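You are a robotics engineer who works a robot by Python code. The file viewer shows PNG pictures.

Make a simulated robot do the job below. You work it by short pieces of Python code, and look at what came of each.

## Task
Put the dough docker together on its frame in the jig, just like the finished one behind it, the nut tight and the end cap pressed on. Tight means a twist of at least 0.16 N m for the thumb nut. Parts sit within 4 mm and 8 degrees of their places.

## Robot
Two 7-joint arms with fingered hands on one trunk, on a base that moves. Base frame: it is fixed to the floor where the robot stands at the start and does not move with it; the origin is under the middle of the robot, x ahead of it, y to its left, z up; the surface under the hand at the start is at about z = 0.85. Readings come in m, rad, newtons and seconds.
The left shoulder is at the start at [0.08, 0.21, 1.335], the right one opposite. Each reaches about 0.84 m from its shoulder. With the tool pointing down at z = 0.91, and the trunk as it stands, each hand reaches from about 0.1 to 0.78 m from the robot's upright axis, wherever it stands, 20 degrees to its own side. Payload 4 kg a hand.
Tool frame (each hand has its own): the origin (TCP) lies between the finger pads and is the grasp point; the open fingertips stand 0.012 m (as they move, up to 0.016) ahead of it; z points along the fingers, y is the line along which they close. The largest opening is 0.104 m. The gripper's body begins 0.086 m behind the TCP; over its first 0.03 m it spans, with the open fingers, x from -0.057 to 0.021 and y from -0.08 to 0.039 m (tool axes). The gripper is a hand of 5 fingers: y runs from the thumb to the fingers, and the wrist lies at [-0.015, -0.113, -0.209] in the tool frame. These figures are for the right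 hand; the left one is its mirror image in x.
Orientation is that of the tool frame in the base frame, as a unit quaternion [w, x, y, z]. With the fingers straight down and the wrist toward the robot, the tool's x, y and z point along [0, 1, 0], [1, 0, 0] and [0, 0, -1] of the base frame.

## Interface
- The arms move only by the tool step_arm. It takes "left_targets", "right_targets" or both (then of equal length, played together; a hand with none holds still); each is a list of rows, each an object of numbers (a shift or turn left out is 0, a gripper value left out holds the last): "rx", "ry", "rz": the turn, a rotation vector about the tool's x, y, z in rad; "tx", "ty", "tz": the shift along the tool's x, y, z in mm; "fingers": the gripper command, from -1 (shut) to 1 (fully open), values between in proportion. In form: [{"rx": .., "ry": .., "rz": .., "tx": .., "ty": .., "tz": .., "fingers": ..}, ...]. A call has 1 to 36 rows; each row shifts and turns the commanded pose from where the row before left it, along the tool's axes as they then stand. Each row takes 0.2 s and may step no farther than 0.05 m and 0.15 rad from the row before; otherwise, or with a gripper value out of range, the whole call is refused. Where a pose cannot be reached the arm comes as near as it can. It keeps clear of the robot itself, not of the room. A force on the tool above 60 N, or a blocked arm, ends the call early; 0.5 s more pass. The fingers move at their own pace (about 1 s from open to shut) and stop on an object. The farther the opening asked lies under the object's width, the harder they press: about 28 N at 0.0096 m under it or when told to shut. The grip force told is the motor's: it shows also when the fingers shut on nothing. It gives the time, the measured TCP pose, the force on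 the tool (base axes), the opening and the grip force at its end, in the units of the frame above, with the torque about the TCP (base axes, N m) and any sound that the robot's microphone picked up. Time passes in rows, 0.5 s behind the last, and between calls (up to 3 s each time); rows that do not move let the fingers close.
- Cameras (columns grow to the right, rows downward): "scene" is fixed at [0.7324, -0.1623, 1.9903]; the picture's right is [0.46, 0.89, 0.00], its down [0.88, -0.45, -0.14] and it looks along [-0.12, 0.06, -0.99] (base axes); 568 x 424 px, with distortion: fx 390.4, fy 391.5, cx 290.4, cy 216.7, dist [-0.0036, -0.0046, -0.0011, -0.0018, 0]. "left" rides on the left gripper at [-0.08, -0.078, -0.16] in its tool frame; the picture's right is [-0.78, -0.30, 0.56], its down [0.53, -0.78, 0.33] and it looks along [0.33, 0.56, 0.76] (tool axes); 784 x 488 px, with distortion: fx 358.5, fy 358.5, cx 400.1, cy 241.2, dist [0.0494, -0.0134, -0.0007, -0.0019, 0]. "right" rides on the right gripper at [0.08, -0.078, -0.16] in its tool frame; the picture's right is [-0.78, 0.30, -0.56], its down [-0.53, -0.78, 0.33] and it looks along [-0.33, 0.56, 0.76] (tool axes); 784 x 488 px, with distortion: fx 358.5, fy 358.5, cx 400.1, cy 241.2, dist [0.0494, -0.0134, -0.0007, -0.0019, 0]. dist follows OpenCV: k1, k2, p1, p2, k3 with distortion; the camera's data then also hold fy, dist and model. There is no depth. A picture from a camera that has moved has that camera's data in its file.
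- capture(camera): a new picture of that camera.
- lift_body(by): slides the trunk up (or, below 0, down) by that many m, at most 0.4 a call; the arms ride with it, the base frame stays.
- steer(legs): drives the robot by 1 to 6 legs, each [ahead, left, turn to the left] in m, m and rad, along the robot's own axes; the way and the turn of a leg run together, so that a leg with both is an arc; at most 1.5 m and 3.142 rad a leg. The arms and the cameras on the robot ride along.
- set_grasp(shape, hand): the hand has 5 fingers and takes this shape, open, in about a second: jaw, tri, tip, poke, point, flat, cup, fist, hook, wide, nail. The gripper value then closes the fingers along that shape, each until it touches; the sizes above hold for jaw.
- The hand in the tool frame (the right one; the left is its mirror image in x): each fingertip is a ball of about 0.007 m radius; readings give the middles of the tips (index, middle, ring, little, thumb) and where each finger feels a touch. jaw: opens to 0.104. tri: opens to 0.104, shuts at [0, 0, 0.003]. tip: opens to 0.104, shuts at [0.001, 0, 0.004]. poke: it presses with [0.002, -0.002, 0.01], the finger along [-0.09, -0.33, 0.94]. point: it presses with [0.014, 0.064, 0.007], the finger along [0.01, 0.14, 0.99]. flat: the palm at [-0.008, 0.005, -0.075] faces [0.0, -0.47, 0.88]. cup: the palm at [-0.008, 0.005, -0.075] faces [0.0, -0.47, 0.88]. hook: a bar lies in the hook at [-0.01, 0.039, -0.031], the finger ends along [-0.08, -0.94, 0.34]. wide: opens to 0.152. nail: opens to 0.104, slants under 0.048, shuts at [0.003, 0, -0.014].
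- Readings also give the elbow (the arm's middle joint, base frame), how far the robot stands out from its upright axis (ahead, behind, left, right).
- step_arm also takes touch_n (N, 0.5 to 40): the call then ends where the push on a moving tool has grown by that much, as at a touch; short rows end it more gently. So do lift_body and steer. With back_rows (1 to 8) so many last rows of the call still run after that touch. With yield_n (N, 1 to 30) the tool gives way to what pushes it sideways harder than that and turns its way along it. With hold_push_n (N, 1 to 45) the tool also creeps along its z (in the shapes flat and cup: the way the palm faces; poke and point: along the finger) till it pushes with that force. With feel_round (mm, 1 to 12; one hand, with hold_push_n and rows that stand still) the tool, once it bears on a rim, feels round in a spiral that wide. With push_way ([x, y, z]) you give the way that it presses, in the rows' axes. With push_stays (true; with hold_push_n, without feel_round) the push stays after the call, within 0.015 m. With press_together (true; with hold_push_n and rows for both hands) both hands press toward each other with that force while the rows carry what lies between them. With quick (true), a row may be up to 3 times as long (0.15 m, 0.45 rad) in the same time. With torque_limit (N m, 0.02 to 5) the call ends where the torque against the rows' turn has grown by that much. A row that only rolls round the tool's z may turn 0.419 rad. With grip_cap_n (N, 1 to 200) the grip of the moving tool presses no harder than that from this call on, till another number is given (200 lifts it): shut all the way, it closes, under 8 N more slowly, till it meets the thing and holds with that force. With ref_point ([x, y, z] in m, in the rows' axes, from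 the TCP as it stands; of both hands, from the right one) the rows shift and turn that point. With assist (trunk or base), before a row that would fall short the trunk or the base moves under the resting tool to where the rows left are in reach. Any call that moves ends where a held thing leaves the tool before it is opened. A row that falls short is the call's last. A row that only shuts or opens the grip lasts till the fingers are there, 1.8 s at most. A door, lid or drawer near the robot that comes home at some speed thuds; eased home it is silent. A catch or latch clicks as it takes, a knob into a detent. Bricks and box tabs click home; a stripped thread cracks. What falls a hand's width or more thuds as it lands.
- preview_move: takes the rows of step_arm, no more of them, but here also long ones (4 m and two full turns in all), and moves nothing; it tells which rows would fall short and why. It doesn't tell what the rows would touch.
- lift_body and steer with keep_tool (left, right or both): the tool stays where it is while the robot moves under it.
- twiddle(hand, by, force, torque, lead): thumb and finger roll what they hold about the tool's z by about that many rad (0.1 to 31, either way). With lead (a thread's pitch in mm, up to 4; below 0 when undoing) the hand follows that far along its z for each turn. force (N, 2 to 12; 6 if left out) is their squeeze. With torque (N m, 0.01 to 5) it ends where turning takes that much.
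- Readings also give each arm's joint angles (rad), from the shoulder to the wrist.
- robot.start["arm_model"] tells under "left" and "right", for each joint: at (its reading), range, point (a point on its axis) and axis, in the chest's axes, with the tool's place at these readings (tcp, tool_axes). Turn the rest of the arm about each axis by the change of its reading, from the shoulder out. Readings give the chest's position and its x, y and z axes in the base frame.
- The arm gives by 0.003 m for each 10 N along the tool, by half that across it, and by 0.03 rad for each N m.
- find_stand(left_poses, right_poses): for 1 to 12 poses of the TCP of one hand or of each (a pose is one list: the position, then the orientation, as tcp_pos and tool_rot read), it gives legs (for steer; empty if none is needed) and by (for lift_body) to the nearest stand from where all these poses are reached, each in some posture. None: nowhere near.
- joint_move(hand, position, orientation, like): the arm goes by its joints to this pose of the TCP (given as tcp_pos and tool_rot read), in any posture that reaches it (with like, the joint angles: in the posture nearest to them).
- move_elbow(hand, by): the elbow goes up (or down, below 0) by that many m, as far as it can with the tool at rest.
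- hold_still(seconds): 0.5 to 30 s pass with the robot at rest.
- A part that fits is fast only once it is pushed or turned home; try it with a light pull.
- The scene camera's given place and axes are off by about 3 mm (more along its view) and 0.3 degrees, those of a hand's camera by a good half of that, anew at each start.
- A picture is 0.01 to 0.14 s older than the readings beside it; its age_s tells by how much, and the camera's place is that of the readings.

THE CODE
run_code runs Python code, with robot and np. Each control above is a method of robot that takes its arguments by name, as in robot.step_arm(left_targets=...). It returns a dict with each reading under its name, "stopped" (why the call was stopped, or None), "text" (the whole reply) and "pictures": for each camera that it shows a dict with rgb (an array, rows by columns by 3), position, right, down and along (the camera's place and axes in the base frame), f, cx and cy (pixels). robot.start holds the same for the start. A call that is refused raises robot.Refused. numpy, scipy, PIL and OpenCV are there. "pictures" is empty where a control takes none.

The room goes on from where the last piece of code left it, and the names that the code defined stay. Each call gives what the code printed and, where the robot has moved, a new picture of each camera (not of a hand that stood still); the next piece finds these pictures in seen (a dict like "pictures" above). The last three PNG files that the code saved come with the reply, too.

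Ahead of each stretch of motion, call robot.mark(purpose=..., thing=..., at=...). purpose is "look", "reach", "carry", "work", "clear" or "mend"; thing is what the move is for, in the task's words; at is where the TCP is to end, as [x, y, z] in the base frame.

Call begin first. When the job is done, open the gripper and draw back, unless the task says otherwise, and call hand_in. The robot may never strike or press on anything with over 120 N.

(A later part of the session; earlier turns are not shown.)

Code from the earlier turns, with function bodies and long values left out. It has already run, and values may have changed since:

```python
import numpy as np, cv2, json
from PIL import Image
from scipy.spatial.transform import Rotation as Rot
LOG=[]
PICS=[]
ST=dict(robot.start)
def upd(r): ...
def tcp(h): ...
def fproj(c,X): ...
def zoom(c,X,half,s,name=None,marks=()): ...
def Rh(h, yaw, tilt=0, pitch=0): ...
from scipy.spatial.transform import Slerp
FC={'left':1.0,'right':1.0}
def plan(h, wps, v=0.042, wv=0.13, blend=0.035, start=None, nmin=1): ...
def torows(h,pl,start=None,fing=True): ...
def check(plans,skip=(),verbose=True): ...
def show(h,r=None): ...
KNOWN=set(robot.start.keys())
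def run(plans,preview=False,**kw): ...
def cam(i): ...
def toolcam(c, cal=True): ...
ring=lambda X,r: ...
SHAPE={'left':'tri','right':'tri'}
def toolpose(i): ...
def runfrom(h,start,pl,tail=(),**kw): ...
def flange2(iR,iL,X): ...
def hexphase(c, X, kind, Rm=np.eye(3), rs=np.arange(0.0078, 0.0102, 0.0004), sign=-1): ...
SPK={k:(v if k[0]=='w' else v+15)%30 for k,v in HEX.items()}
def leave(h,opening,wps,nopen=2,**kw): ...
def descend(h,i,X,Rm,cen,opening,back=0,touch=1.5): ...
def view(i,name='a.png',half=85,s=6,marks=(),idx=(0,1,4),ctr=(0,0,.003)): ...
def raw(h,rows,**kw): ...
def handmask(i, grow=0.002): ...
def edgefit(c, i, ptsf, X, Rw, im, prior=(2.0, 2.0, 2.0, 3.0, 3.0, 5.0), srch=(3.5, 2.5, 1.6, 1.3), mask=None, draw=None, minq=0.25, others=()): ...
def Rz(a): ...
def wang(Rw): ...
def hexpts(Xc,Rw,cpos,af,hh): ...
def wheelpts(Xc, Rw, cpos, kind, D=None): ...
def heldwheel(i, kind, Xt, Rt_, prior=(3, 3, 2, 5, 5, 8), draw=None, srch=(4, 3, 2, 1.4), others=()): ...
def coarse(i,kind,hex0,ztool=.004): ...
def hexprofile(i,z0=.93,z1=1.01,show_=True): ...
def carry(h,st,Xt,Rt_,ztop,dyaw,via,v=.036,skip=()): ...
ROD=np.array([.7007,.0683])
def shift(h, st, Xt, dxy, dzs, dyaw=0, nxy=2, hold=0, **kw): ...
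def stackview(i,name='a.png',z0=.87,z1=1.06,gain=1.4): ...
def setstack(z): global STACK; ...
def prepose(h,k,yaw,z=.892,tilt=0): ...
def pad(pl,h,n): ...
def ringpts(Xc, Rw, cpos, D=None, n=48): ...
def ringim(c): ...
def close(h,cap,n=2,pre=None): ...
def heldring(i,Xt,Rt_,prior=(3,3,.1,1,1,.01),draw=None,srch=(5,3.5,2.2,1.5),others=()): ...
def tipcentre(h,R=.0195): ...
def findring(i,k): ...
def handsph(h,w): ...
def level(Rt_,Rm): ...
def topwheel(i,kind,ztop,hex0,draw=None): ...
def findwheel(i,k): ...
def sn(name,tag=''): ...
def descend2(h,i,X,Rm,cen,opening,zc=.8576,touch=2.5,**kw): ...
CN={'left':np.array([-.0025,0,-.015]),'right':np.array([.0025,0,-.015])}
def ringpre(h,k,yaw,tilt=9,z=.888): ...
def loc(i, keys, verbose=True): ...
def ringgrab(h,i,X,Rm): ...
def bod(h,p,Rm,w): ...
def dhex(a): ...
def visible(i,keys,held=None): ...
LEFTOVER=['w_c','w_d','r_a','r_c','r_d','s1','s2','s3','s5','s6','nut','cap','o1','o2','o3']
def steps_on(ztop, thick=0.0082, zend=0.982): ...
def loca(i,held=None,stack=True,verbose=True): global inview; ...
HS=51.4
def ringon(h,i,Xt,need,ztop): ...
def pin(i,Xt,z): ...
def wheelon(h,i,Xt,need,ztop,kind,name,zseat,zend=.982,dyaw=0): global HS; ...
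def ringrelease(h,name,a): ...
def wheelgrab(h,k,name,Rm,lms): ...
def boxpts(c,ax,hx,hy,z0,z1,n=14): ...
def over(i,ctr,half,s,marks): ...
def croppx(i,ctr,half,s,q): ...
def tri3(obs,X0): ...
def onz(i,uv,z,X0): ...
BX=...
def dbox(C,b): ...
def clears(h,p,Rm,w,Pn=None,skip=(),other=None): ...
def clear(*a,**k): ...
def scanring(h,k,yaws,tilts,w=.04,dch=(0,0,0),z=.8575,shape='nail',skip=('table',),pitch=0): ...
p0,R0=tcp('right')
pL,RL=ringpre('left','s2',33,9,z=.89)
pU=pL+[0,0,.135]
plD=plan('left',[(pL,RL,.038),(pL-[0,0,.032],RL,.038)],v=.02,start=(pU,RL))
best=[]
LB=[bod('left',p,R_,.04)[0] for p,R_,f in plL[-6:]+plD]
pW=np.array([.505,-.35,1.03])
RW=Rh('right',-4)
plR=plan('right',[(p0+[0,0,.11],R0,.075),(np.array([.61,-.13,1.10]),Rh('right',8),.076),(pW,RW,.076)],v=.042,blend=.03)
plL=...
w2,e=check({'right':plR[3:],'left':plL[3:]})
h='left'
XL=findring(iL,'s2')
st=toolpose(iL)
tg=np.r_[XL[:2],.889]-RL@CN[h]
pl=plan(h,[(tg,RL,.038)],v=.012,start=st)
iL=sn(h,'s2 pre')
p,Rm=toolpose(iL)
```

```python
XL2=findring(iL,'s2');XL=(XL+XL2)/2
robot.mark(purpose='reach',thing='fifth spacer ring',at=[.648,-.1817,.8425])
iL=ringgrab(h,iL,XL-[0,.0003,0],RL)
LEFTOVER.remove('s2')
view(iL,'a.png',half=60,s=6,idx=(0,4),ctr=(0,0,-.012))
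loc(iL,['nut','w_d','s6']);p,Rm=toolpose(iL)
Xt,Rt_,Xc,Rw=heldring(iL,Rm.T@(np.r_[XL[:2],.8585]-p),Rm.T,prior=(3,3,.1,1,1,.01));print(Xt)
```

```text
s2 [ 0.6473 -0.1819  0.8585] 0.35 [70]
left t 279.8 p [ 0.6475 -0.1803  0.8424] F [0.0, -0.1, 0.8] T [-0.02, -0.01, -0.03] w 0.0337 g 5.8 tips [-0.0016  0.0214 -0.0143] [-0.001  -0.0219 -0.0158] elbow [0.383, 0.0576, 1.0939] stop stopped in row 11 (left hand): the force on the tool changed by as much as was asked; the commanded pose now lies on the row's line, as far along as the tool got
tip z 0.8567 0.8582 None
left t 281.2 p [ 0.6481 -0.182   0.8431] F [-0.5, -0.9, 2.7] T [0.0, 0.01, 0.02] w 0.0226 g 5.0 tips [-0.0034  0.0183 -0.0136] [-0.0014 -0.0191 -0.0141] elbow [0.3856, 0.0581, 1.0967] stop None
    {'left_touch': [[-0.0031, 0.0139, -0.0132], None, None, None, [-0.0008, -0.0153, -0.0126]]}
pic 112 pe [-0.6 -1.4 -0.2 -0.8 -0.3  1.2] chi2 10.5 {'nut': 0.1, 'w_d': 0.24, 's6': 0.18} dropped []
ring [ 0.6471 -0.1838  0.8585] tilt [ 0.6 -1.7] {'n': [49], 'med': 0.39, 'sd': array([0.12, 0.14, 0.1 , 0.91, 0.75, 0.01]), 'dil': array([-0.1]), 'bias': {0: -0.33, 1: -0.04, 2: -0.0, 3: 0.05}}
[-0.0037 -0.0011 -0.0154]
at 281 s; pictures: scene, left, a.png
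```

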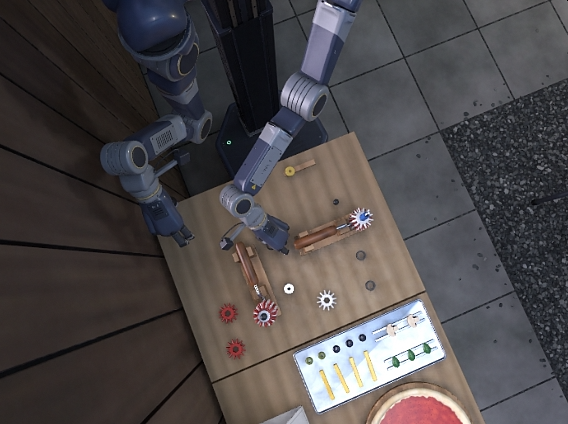

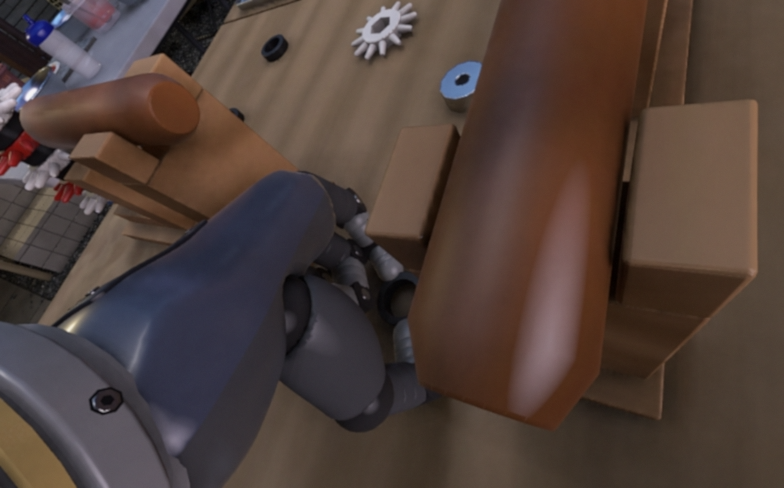

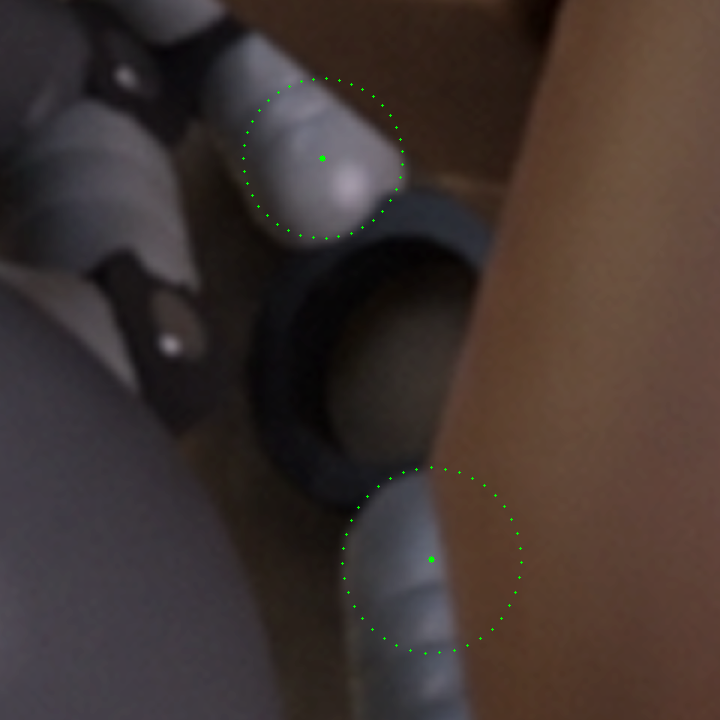

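```python
def carryplan(h,st,Xt,Rt_,ztop,dyaw,via,v=.036,blend=.03):
    p,Rm=st;Rw=Rm@Rt_;ax=np.cross(Rw[:,2],[0,0,1.]);R2=Rz(dyaw)@Rot.from_rotvec(ax).as_matrix()@Rm
    tg=np.r_[ROD,ztop]-R2@Xt;sl=Slerp([0,1],Rot.from_matrix([Rm,R2]))
    wps=[(np.array(q),sl(a).as_matrix(),None) for q,a in via];back=wps[-1][0]-tg;back[2]=0;back*=min(1,.03/np.linalg.norm(back))
    wps+=[(tg+back+[0,0,.022],R2,None),(tg,R2,None)]
    pl=plan(h,wps,v=v,start=st,blend=blend);return pl+[pl[-1]]
def run2(plans,starts={},**kw):
    rows={h:torows(h,pl,start=starts.get(h)) for h,pl in plans.items()};n=max(len(r) for r in rows.values())
    r=robot.step_arm(**{h+'_targets':x+[{}]*(n-len(x)) for h,x in rows.items()},**kw);upd(r);LOG.append(r)
    for h,pl in plans.items():
        if not r['stopped']:FC[h]=pl[-1][2]
        show(h)
    ex={k:v for k,v in r.items() if k not in KNOWN and 'joints allow' not in k}
    if ex:print('   ',ex)
    return r
Xt=np.array([-.003,-.0011,-.015]);Rt_=Rm.T
stL=(p,Rm)
plL=carryplan('left',stL,Xt,Rt_,1.068,-33,[(p+[0,.001,.06],0),(p+[0,.001,.19],0),(np.array([.65,-.07,1.075]),.5)],v=.032)
pR,RR,cR=prepose('right','r_c',SPK['r_c']+7.2-30)
plR=pad(plan('right',[(np.array([.68,-.375,1.01]),RR,.076),(pR+[-.005,0,.06],RR,.076),(pR,RR,.076)],v=.036,blend=.03),'right',10)
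w,e=check({'left':plL,'right':plR},skip=('table',));assert min(w['left'][0],w['right'][0])>.009 and e<.001
robot.mark(purpose='carry',thing='fifth spacer ring (left hand); the right hand goes to the third red wheel',at=[.70,.068,1.053])
run2({'left':plL,'right':plR},{'left':stL})
h='left';iL=sn(h,'s2 over rod');loca(iL,(Xt,.016))
dr=[];Xt,Rt_,Xc,Rw=heldring(iL,Xt,Rt_,prior=(2,2,.3,6,6,.01),draw=dr);print(Xt,'need',(np.array(ROD)-Xc[:2])*1e3)
Image.fromarray(dr[0]).save('a.png')
```

```text
clearance {'left': (0.013, 'rod', 'tip', 16), 'right': (0.031, 'wall', 'wrist', 16)} ik 0.0002 rows 21
left t 286.0 p [0.7008 0.0715 1.0522] F [-0.4, -0.9, -0.4] T [0.01, 0.05, 0.02] w 0.0221 g 5.2 tips [-0.0034  0.0183 -0.0136] [-0.0034 -0.0195 -0.0151] elbow [0.3983, 0.1973, 1.0386] stop None
right t 286.0 p [ 0.7632 -0.3833  0.8943] F [0.5, 0.2, -0.1] T [-0.01, 0.02, 0.01] w 0.077 g 0.0 tips [0.0092 0.0451 0.0037] [ 0.0004 -0.0457  0.0032] elbow [0.379, -0.2841, 1.0424] stop None
    {'left_touch': [[-0.0032, 0.0133, -0.0137], None, None, None, [-0.0025, -0.0139, -0.0137]]}
stack wheel [ 0.8 -0.5  0. ] 52.1 [56] 0.25
pic 113 pe [ 0.7 -0.1  1.   0.8  1.5  2.2] chi2 12.5 {'w_d': 0.02, 's5': 0.08, 's6': 0.04, 'nut': 0.15, 'cap': 0.27, 'o1': 0.06, 'o2': 0.03, 'o3': 0.08} dropped ['top']
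ring [0.7    0.0695 1.0677] tilt [-1.1  1.7] {'n': [60], 'med': 0.14, 'sd': array([0.16, 0.09, 0.3 , 0.57, 0.52, 0.01]), 'dil': array([-0.37]), 'bias': {0: 0.14, 1: -0.07, 2: -0.08, 3: 0.1}}
[-0.0038 -0.001  -0.0149] need [ 0.6751 -1.1631]
at 286 s; pictures: scene, right, left, a.png
```

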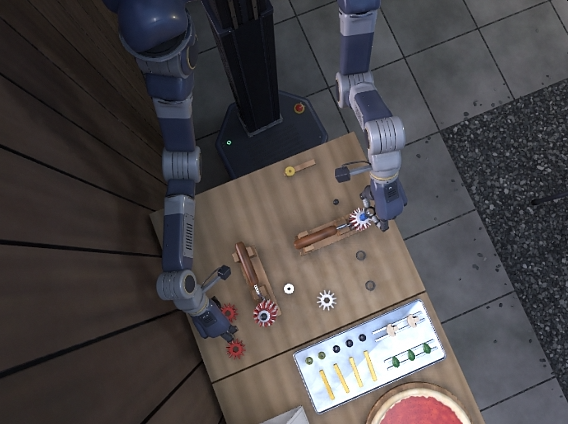

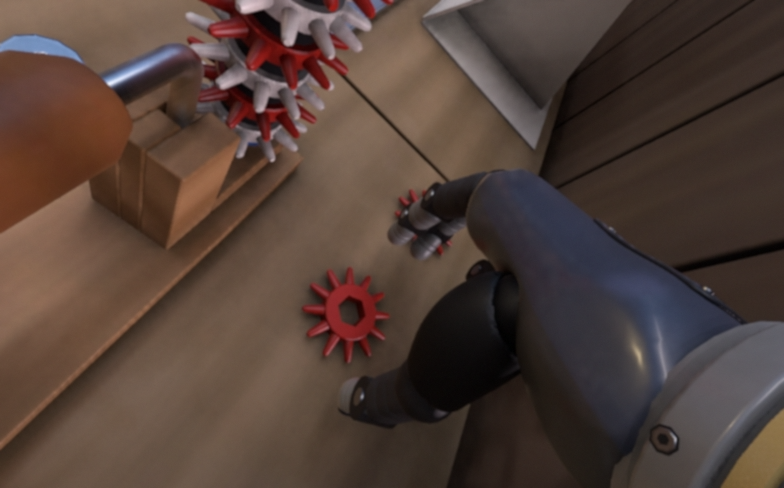

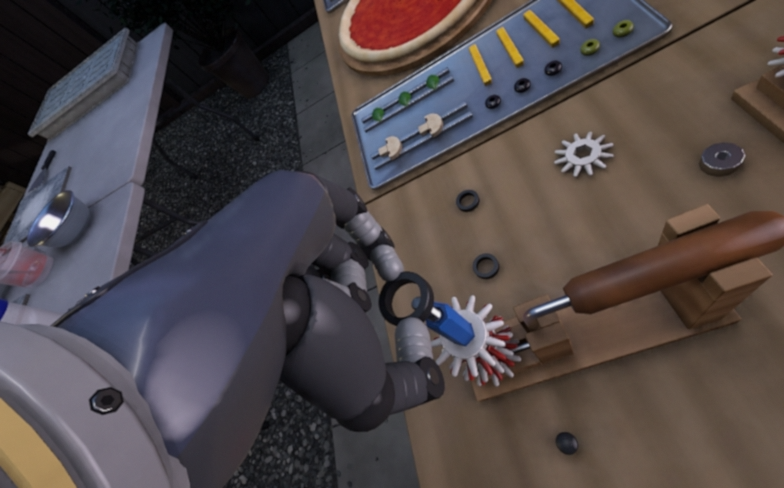

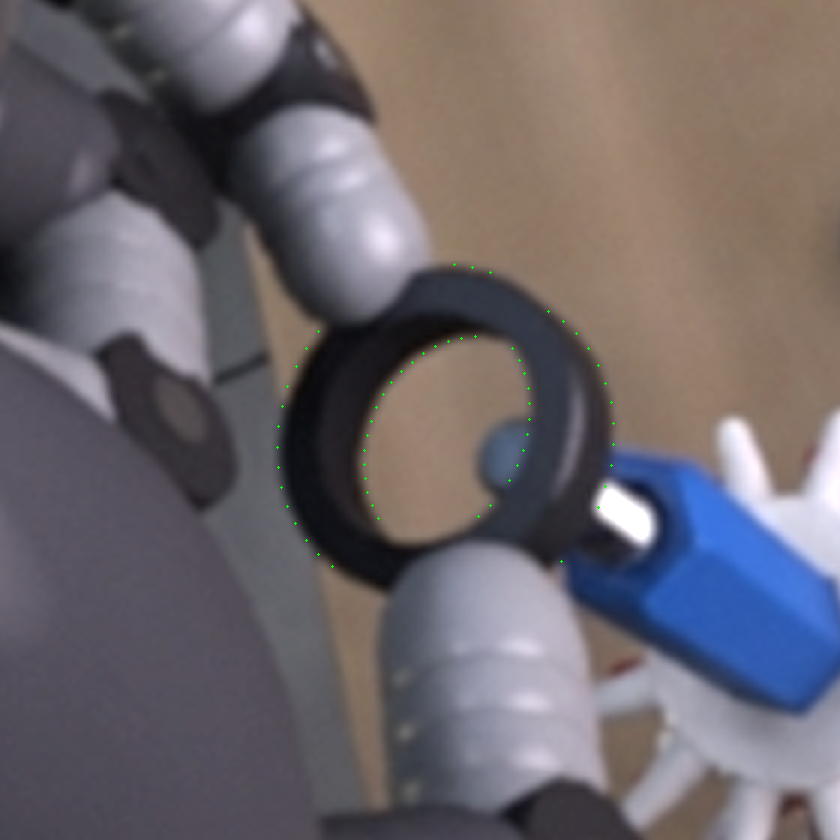

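```python
need=np.array(ROD)-Xc[:2]
shift(h,toolpose(iL),Xt,need*.6,[2,6,11,9,4,2],0)
iL=sn(h,'s2 over hex');loca(iL,(Xt,.016))
Xt,Rt_,Xc,Rw=heldring(iL,Xt,Rt_,prior=(1,1,.3,3,3,.01));need=np.array(ROD)-Xc[:2];print(Xt,'need',need*1e3)
zoom(cam(iL),np.r_[ROD,1.03],50,6,'b.png',marks=[ring(np.r_[ROD,1.052],.003),ring(Xc,.0136)])
if np.linalg.norm(need)<.0025 and abs(Xt[2]+.015)<.001:
    iL,ok,a=ringon(h,iL,Xt,need*.9,Xc[2]);print(ok)
    if ok:iL=ringrelease(h,'fifth spacer ring',a)
```

```text
left t 287.5 p [0.7034 0.0711 1.019 ] F [0.9, -0.4, 0.2] T [-0.01, -0.03, 0.0] w 0.0221 g 5.4 tips [-0.0034  0.0183 -0.0136] [-0.0034 -0.0195 -0.0151] elbow [0.3782, 0.2033, 1.0252] stop None
    {'left_touch': [[-0.0033, 0.0129, -0.0126], None, None, None, [-0.0028, -0.014, -0.0136]]}
stack wheel [ 0.  -0.5  0. ] 52.5 [45] 0.15
pic 114 pe [ 0.3 -0.4  0.8 -0.8  1.   0.3] chi2 5.9 {'w_d': 0.06, 's5': 0.1, 's6': 0.03, 'nut': 0.15, 'cap': 0.14, 'o1': 0.09, 'o2': 0.01, 'o3': 0.08} dropped ['top']
ring [0.7023 0.0678 1.0339] tilt [-0.7  1.2] {'n': [49], 'med': 0.2, 'sd': array([0.16, 0.11, 0.29, 0.77, 0.66, 0.01]), 'dil': array([-0.34]), 'bias': {0: 0.04, 1: -0.08, 2: -0.23, 3: 0.07}}
[-0.0039 -0.001  -0.0149] need [-1.6272  0.4603]
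left t 290.0 p [0.7024 0.071  0.9944] F [0.2, 0.0, -0.3] T [0.02, -0.01, -0.02] w 0.0221 g 4.6 tips [-0.0034  0.0183 -0.0136] [-0.0034 -0.0195 -0.0151] elbow [0.3623, 0.2082, 1.0172] stop None
    {'left_touch': [[-0.0029, 0.0133, -0.0132], None, None, None, [-0.002, -0.0135, -0.0146]]}
True
left t 291.5 p [0.7025 0.0711 0.9946] F [0.1, 0.4, -0.2] T [-0.01, 0.02, 0.07] w 0.0414 g 0.1 tips [-0.0007  0.0278 -0.0143] [-0.0009 -0.0276 -0.0157] elbow [0.3623, 0.2082, 1.0172] stop None
at 292 s; pictures: scene, left, b.png, a.png
```

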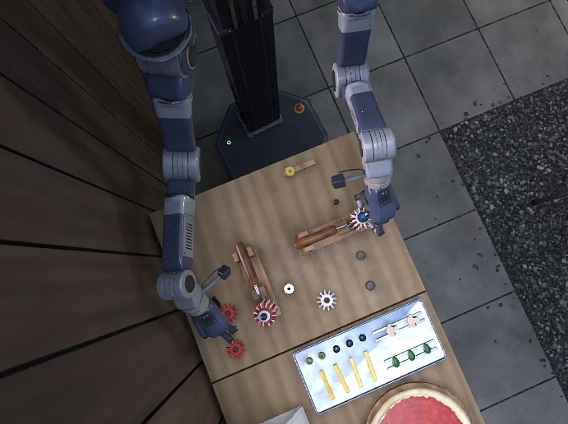

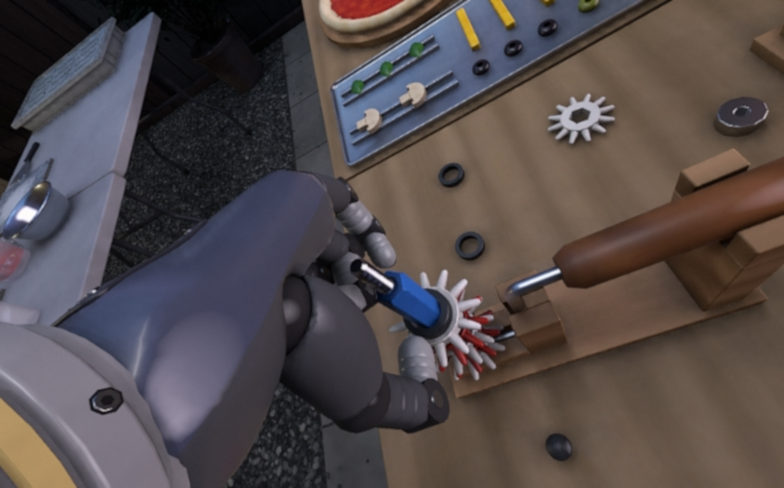

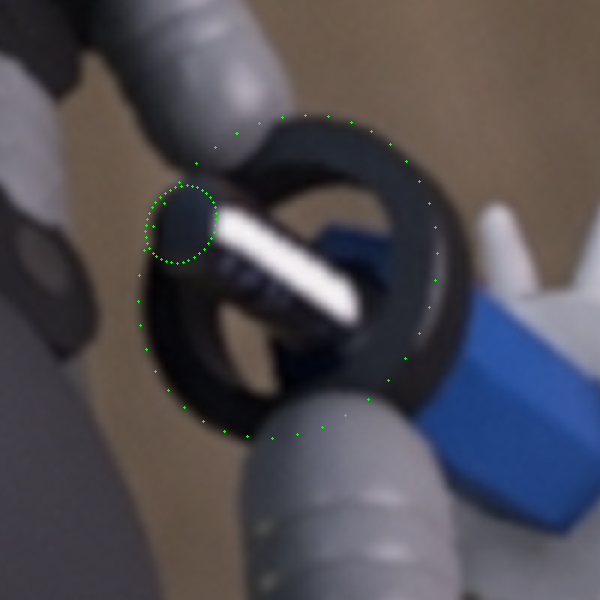

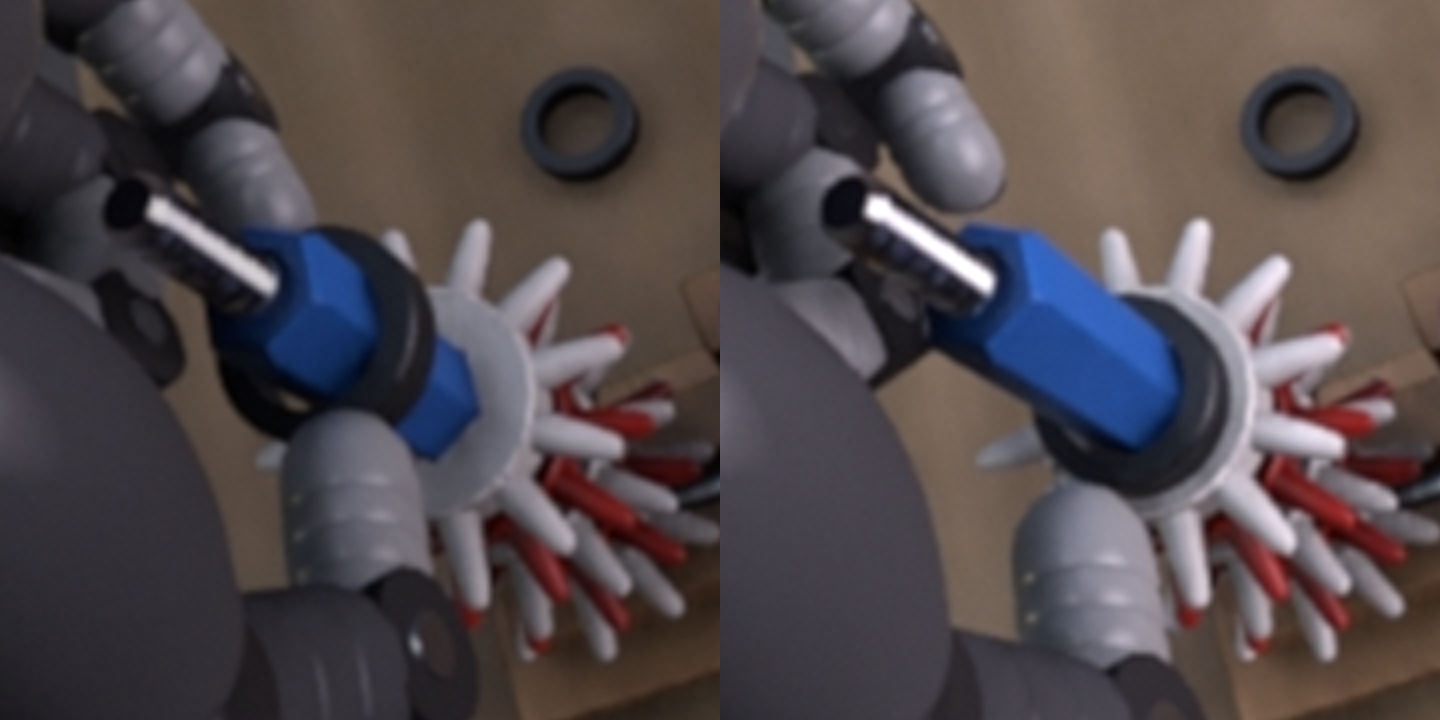

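```python
def campose(h,p,Rm):
    t=toolcam([x for x in PICS if x['name']==h][-1]);d=dict(t);d['position']=p+Rm@t['position']
    for k in('right','down','along'):d[k]=Rm@t[k]
    return d
setstack(.98)
RB=[bod('right',[.705,.066,z],Rh('right',yr,t),.075)[0] for yr,t in((-25,0),(10,9),(50,9)) for z in(1.10,.99)]
old=SHAPE['left'];SHAPE['left']='tri'
for pw in([.55,.25,1.05],[.52,.22,1.03],[.52,.25,1.06],[.50,.2,1.0],[.56,.28,1.08]):
    for yw in(-15,0):
        RW=Rh('left',yw,0);pw=np.array(pw);_,Pn,e=bod('left',pw,RW,.104);c=campose('left',pw,RW)
        print(pw,yw,round(e,4),min(clear('left',pw,RW,.104,Pn,(),B) for B in RB),fproj(c,np.r_[ROD,1.07]).round(),fproj(c,np.r_[ROD,.98]).round())
SHAPE['left']=old
```

```text
[0.55 0.25 1.05] -15 0.0002 (0.075, 'other cam', 'hand') [466. -64.] [511.  43.]
[0.55 0.25 1.05] 0 0.0001 (0.076, 'other cam', 'hand') [ 568. -111.] [593.  24.]
[0.52 0.22 1.03] -15 0.0 (0.082, 'other wrist', 'hand') [395. -58.] [454.  45.]
[0.52 0.22 1.03] 0 0.0002 (0.084, 'other wrist', 'hand') [ 482. -116.] [528.  15.]
[0.52 0.25 1.06] -15 0.0001 (0.088, 'other wrist', 'hand') [447. -55.] [492.  42.]
[0.52 0.25 1.06] 0 0.0002 (0.092, 'other wrist', 'hand') [ 544. -106.] [573.  17.]
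[0.5 0.2 1. ] -15 0.0 (0.101, 'other wrist', 'hand') [333. -80.] [408.  31.]
[0.5 0.2 1. ] 0 0.0 (0.093, 'other fore', 'cam') [ 415. -153.] [479.  -9.]
[0.56 0.28 1.08] -15 0.0 (0.076, 'other cam', 'hand') [525. -59.] [556.  43.]
[0.56 0.28 1.08] 0 0.0 (0.081, 'other cam', 'hand') [641. -96.] [647.  31.]
at 292 s; pictures: none, as the robot has not moved
```

```python
h='left';p0,R0=tcp(h);pW=np.array([.53,.22,1.03]);RW=Rh('left',-5,0)
plL=plan(h,[(p0+[0,0,.10],R0,.04),(np.array([.62,.15,1.085]),RW,.046),(pW,RW,.046)],v=.04,blend=.03)
w,e=check({h:plL},skip=('core','rod'));w2,e=check({h:plL[3:]});assert min(w[h][0],w2[h][0])>.01
run({h:plL})
h='right'
iR,Xt,Rt_,Xc,Rw=wheelgrab(h,'r_c','third red spiked wheel',RR,['r_c'])
```

```text
clearance {'left': (0.042, 'stack', 'tip', 0)} ik 0.0 rows 11
clearance {'left': (0.05, 'rod', 'tip', 0)} ik 0.0 rows 8
left t 294.7 p [0.5272 0.2202 1.0282] F [-0.2, -0.8, 0.1] T [0.03, 0.0, -0.02] w 0.0449 g 0.1 tips [-0.0003  0.03   -0.0137] [-0.0028 -0.0301 -0.0152] elbow [0.2365, 0.2369, 0.9973] stop None
   off [-2.8  0.2 -1.8] mm [-0.01 -0.16 -0.11] deg
    {"left joints allow a turn about the tool's z of": [0.698, -0.698]}
pic 117 pe [-0.5 -0.  -0.1 -0.   0.5 -0.1] chi2 1.0 {'r_c': 0.03} dropped []
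r_c [ 0.1475 -0.0446 -0.0029] 42.109068177347 [108] 0.35
right t 298.1 p [ 0.7667 -0.3822  0.8617] F [-0.4, -0.3, -0.5] T [0.01, 0.04, 0.0] w 0.0765 g 0.1 tips [0.0092 0.0451 0.0037] [ 0.0004 -0.0457  0.0032] elbow [0.3757, -0.2786, 1.0414] stop None
    {'a touch in row 13; it went on from row 14': ''}
right t 300.6 p [ 0.7673 -0.3811  0.8649] F [-0.2, 1.2, 4.4] T [0.0, 0.06, -0.02] w 0.028 g 4.3 tips [0.0095 0.0189 0.0051] [-0.0014 -0.0258  0.0045] elbow [0.3799, -0.2811, 1.0441] stop None
    {'right_touch': [[0.0094, 0.0163, 0.0075], None, None, None, [-0.0007, -0.0235, 0.0081]]}
[[0.0095, 0.0189, 0.0051], [-0.0095, 0.0263, 0.0041]] [-0.0014, -0.0258, 0.0045]
no landmarks
wheel [ 0.7639 -0.3784  0.8577] hex,tilt (np.float64(48.463794697022955), array([1.5, 0. ])) {'n': [84], 'med': 0.25, 'sd': array([0.28, 0.24, 0.61, 0.44, 0.52, 0.18]), 'dil': array([0.19]), 'bias': {0: -0.18, 1: 0.14, 2: 0.14}}
[ 0.0037 -0.0037  0.0078]
at 301 s; pictures: scene, right, left, a.png
```

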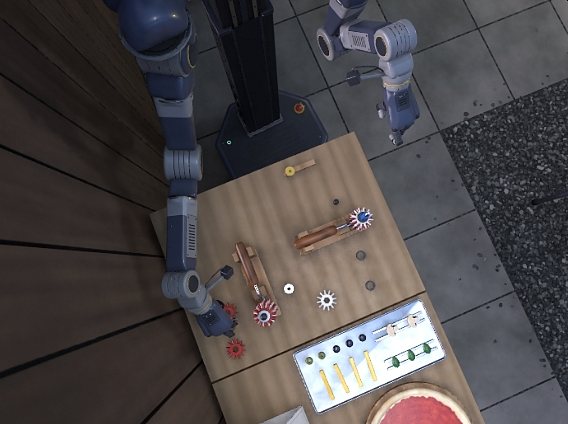

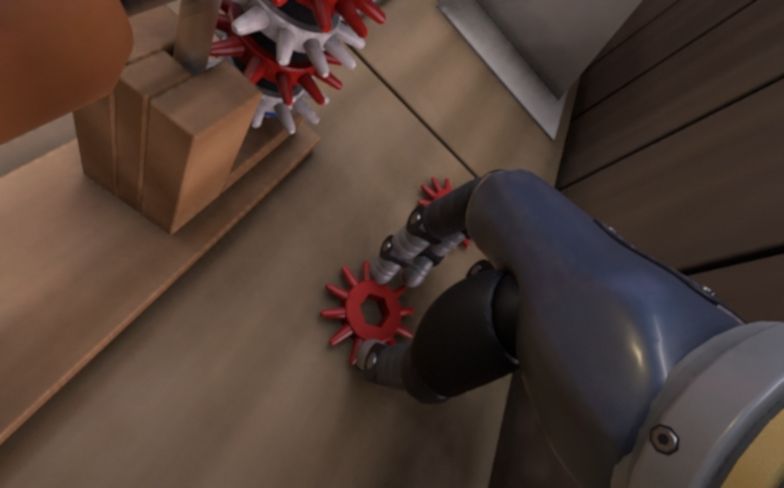

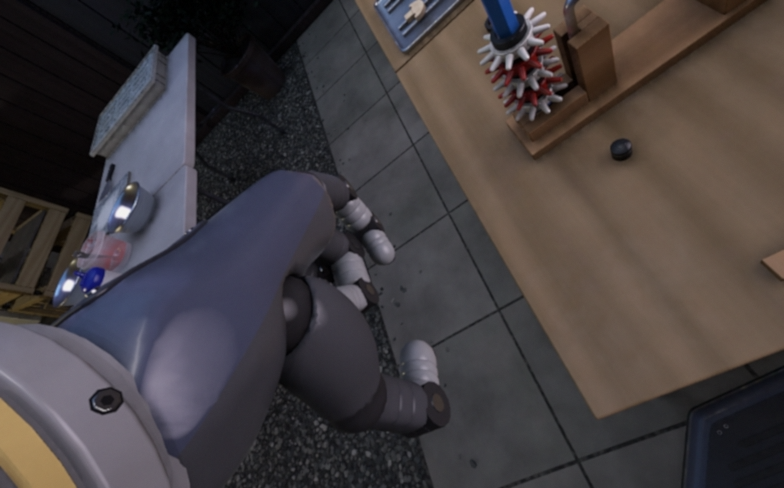

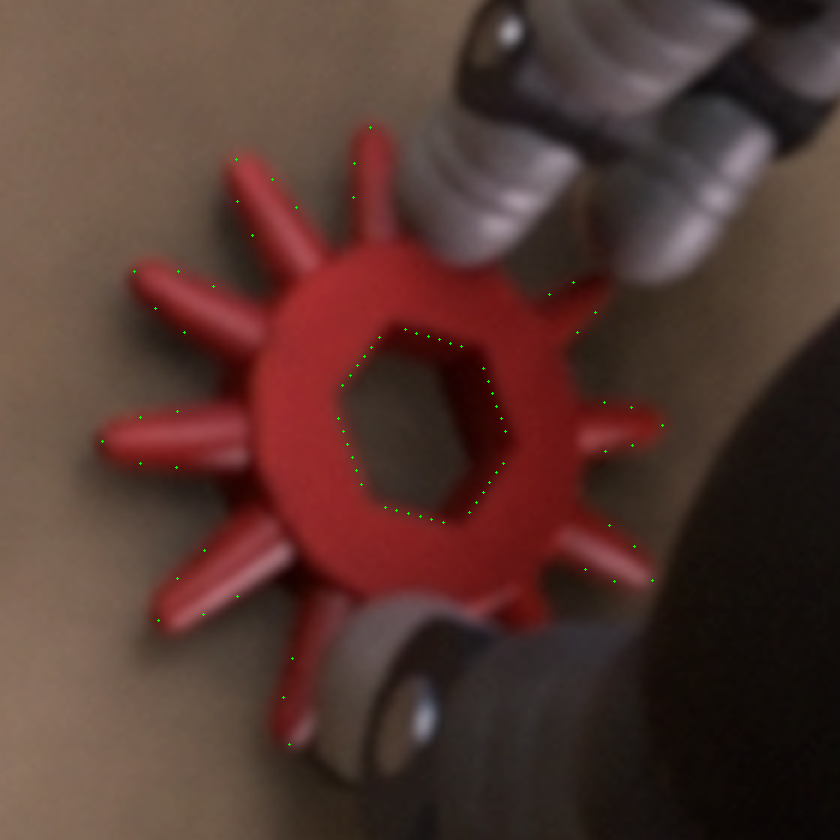

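```python
LEFTOVER.remove('r_c')
robot.mark(purpose='carry',thing='third red spiked wheel',at=[.706,.066,1.075])
st=toolpose(iR);p=st[0]-[0,0,.002];Xt=Xt+[.0004,-.0008,-.0003]
carry(h,(p,st[1]),Xt,Rt_,1.068,dhex(wang(Rw)[0]),[(p+[0,0,.06],0),(np.array([.715,-.365,1.04]),.2),(np.array([.685,-.15,1.085]),.7)],v=.036)
iR=sn(h,'r_c over rod');loca(iR,(Xt,.03))
dr=[];Xt,Rt_,Xc,Rw=heldwheel(iR,'r',Xt,Rt_,prior=(1.5,1.5,1.5,3,3,3),draw=dr);Xp,Xc=pin(iR,Xt,.0072);print(Xt,Xc,'need',(np.array(ROD)-Xc[:2])*1e3,dhex(wang(Rw)[0]))
Image.fromarray(dr[0]).save('a.png')
```

```text
clearance {'right': (0.017, 'rod', 'tip', 19)} ik 0.0002 rows 20
right t 305.6 p [0.7017 0.0657 1.0744] F [0.3, 0.5, -0.3] T [0.02, -0.03, 0.0] w 0.0259 g 5.4 tips [0.0097 0.0176 0.0047] [-0.0013 -0.0246  0.0029] elbow [0.4535, -0.1557, 1.0778] stop None
    {'right_touch': [[0.01, 0.0149, 0.0102], [-0.0094, 0.0216, 0.0108], None, None, [-0.0019, -0.0239, 0.0076]]}
stack wheel [ 1.9 -0.9 -0. ] 52.4 [54] 0.19
pic 119 pe [-0.3  0.4 -0.3  1.2  0.4 -0.4] chi2 2.2 {'cap': 0.04, 'o2': 0.05} dropped ['top']
wheel [0.6962 0.0677 1.0668] hex,tilt (np.float64(53.7527187606262), array([-0. ,  0.3])) {'n': [80], 'med': 0.21, 'sd': array([0.25, 0.18, 0.48, 0.39, 0.56, 0.16]), 'dil': array([-0.21]), 'bias': {0: -0.06, 1: 0.03, 2: 0.09}}
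[ 0.0039 -0.0041  0.0077] [0.6959 0.0679 1.0673] need [4.8419 0.4401] -1.4482933802142526
at 306 s; pictures: scene, right, a.png
```

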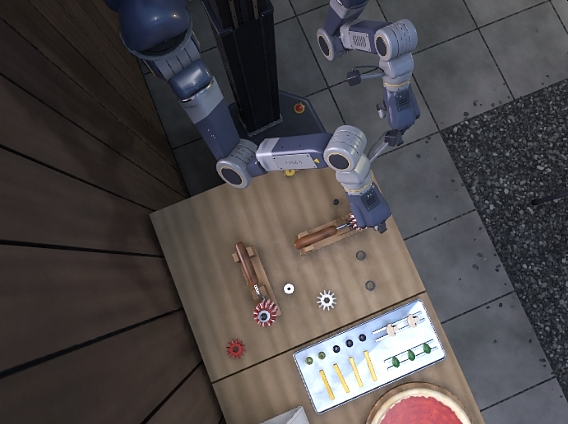

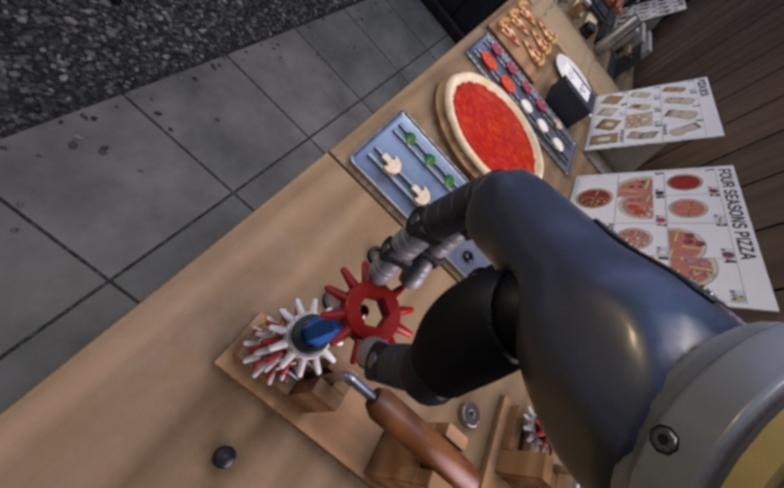

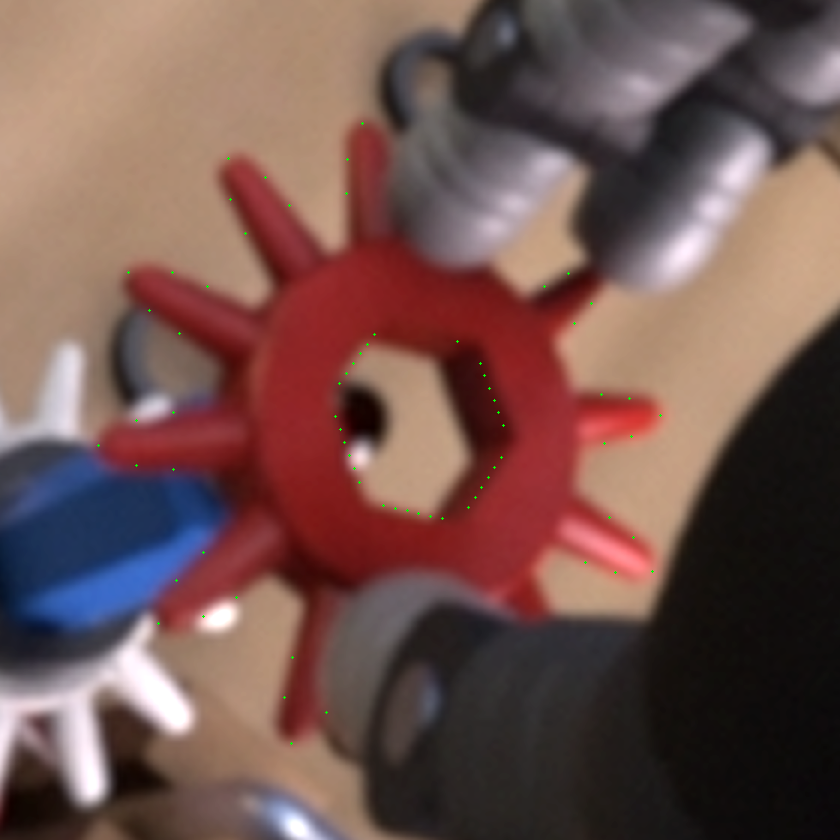

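```python
need=np.array(ROD)-Xc[:2]
shift(h,toolpose(iR),Xp,need*.85,[.3,2,9,12,6,3],dhex(wang(Rw)[0]))
iR=sn(h,'r_c over hex');loca(iR,(Xp,.03))
dr=[];Xt,Rt_,Xc,Rw=heldwheel(iR,'r',Xt,Rt_,prior=(1,1,1,2,2,3),draw=dr);Xp,Xc=pin(iR,Xt,.0072);print(Xt,Xc,'need',(np.array(ROD)-Xc[:2])*1e3,dhex(wang(Rw)[0]))
zoom(cam(iR),np.r_[ROD,1.03],60,7,'a.png',marks=[ring(np.r_[ROD,1.052],.003)]);
```

```text
right t 307.3 p [0.7058 0.0631 1.0415] F [-0.3, -0.7, 0.7] T [0.0, 0.0, 0.01] w 0.0259 g 5.0 tips [0.0097 0.0176 0.0047] [-0.0013 -0.0246  0.0029] elbow [0.4432, -0.1601, 1.0656] stop None
    {'right_touch': [[0.0101, 0.014, 0.0097], [-0.0093, 0.022, 0.0112], None, None, [-0.0014, -0.0233, 0.0077]]}
stack wheel [ 2.6 -0.1  0. ] 52.0 [44] 0.2
pic 120 pe [-0.9  1.4 -0.5  1.7  1.1  0.1] chi2 11.4 {'top': 0.3} dropped []
wheel [0.7006 0.0677 1.0332] hex,tilt (np.float64(52.13865813063734), array([0.2, 0.2])) {'n': [81], 'med': 0.24, 'sd': array([0.23, 0.17, 0.44, 0.38, 0.54, 0.17]), 'dil': array([-0.07]), 'bias': {0: -0.02, 1: -0.03, 2: -0.02}}
[ 0.0039 -0.0041  0.0077] [0.7004 0.0679 1.0337] need [0.3415 0.3739] 0.16576724977461055
at 307 s; pictures: scene, right, a.png
```

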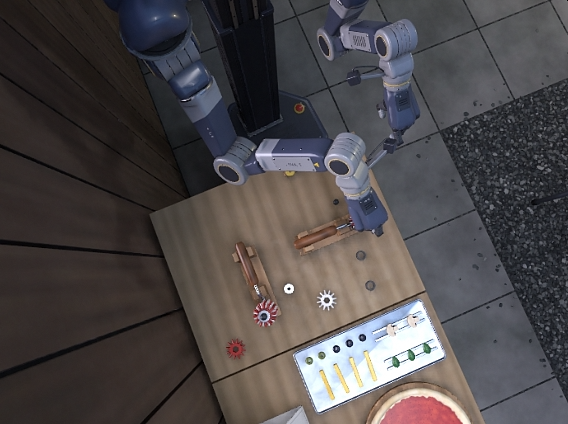

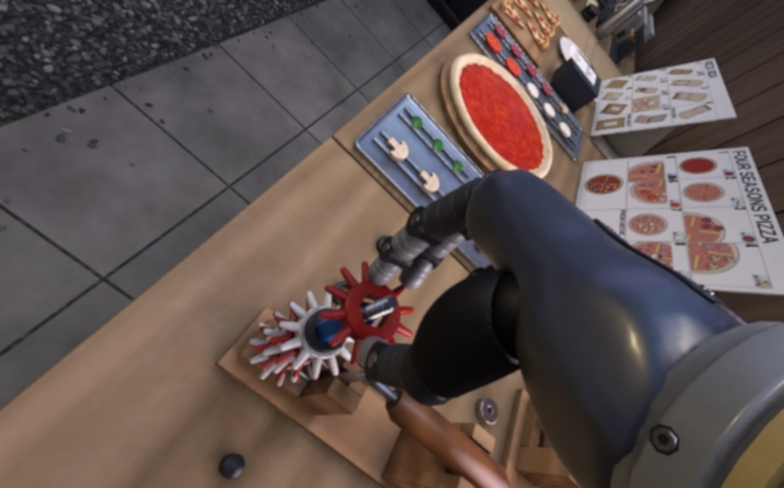

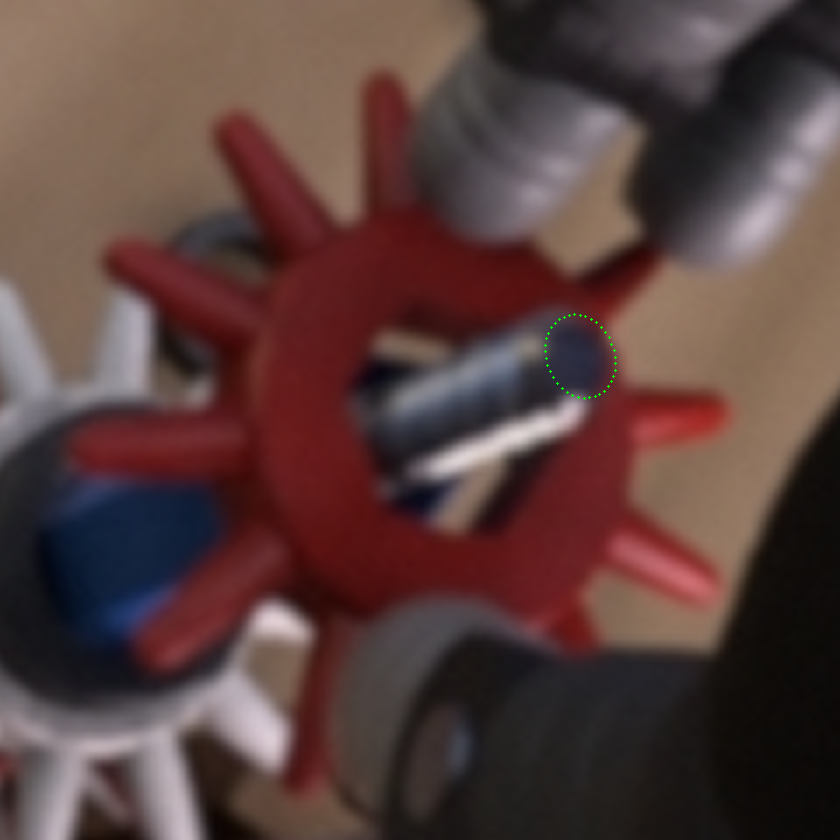

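```python
iR,ok=wheelon(h,iR,Xp,[.0002,.0003],Xc[2],'r','third red spiked wheel',.9873,zend=.9895);print(ok,HS)
if ok:
    setstack(.99);scanring('right','s5',[40,45,50,55,60],[9,12]);scanring('right','s6',[-20,-10,0,10],[9,12])
    scanring('right','w_d',[-38,-8,22],[0],w=.076,shape='tri',z=.8576)
```

```text
right t 311.0 p [0.7053 0.0651 0.9976] F [0.2, -0.5, -0.3] T [0.01, -0.05, -0.03] w 0.0259 g 5.1 tips [0.0097 0.0176 0.0047] [-0.0013 -0.0246  0.0029] elbow [0.4197, -0.1642, 1.0487] stop None
    {'right_touch': [[0.0102, 0.0156, 0.0103], [-0.0089, 0.022, 0.0107], None, None, [-0.0007, -0.0227, 0.0083]]}
wheel [0.7019 0.0693 0.9892] hex,tilt (np.float64(52.21402546705583), array([0.1, 0.1])) {'n': [60], 'med': 0.28, 'sd': array([0.29, 0.2 , 0.58, 0.51, 0.62, 0.23]), 'dil': array([0.09]), 'bias': {0: 0.02, 1: 0.1, 2: -0.06}}
right t 312.3 p [0.7051 0.0653 0.9978] F [0.1, 0.6, -0.3] T [-0.01, -0.01, 0.0] w 0.0765 g 0.0 tips [0.0088 0.0452 0.0045] [-0.0005 -0.0452  0.0027] elbow [0.4197, -0.1642, 1.0487] stop None
no landmarks
top wheel [0.7027 0.0688 0.9858] (np.float64(51.55458891148366), array([ 0.6, -0. ])) [60] 0.23
True 51.55458891148366
r s5 t 9  | 40:e0.6 14 core-cam | 45:e0.5 22 | 50:e0.4 31 | 55:e0.3 34 | 60:e0.2 33
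r s5 t 12  | 40:e0.6 20 | 45:e0.5 28 | 50:e0.4 32 | 55:e0.2 35 | 60:X3 37
r s6 t 9  | -20:X2 27 | -10:e0.1 38 | 0:e0.1 54 | 10:X3 57
r s6 t 12  | -20:e0.1 29 | -10:e0.2 44 | 0:e0.1 51 | 10:X3 57
r w_d t 0  | -38:e0.5 55 | -8:e0.7 52 | 22:e0.6 37
at 312 s; pictures: scene, right, a.png
```

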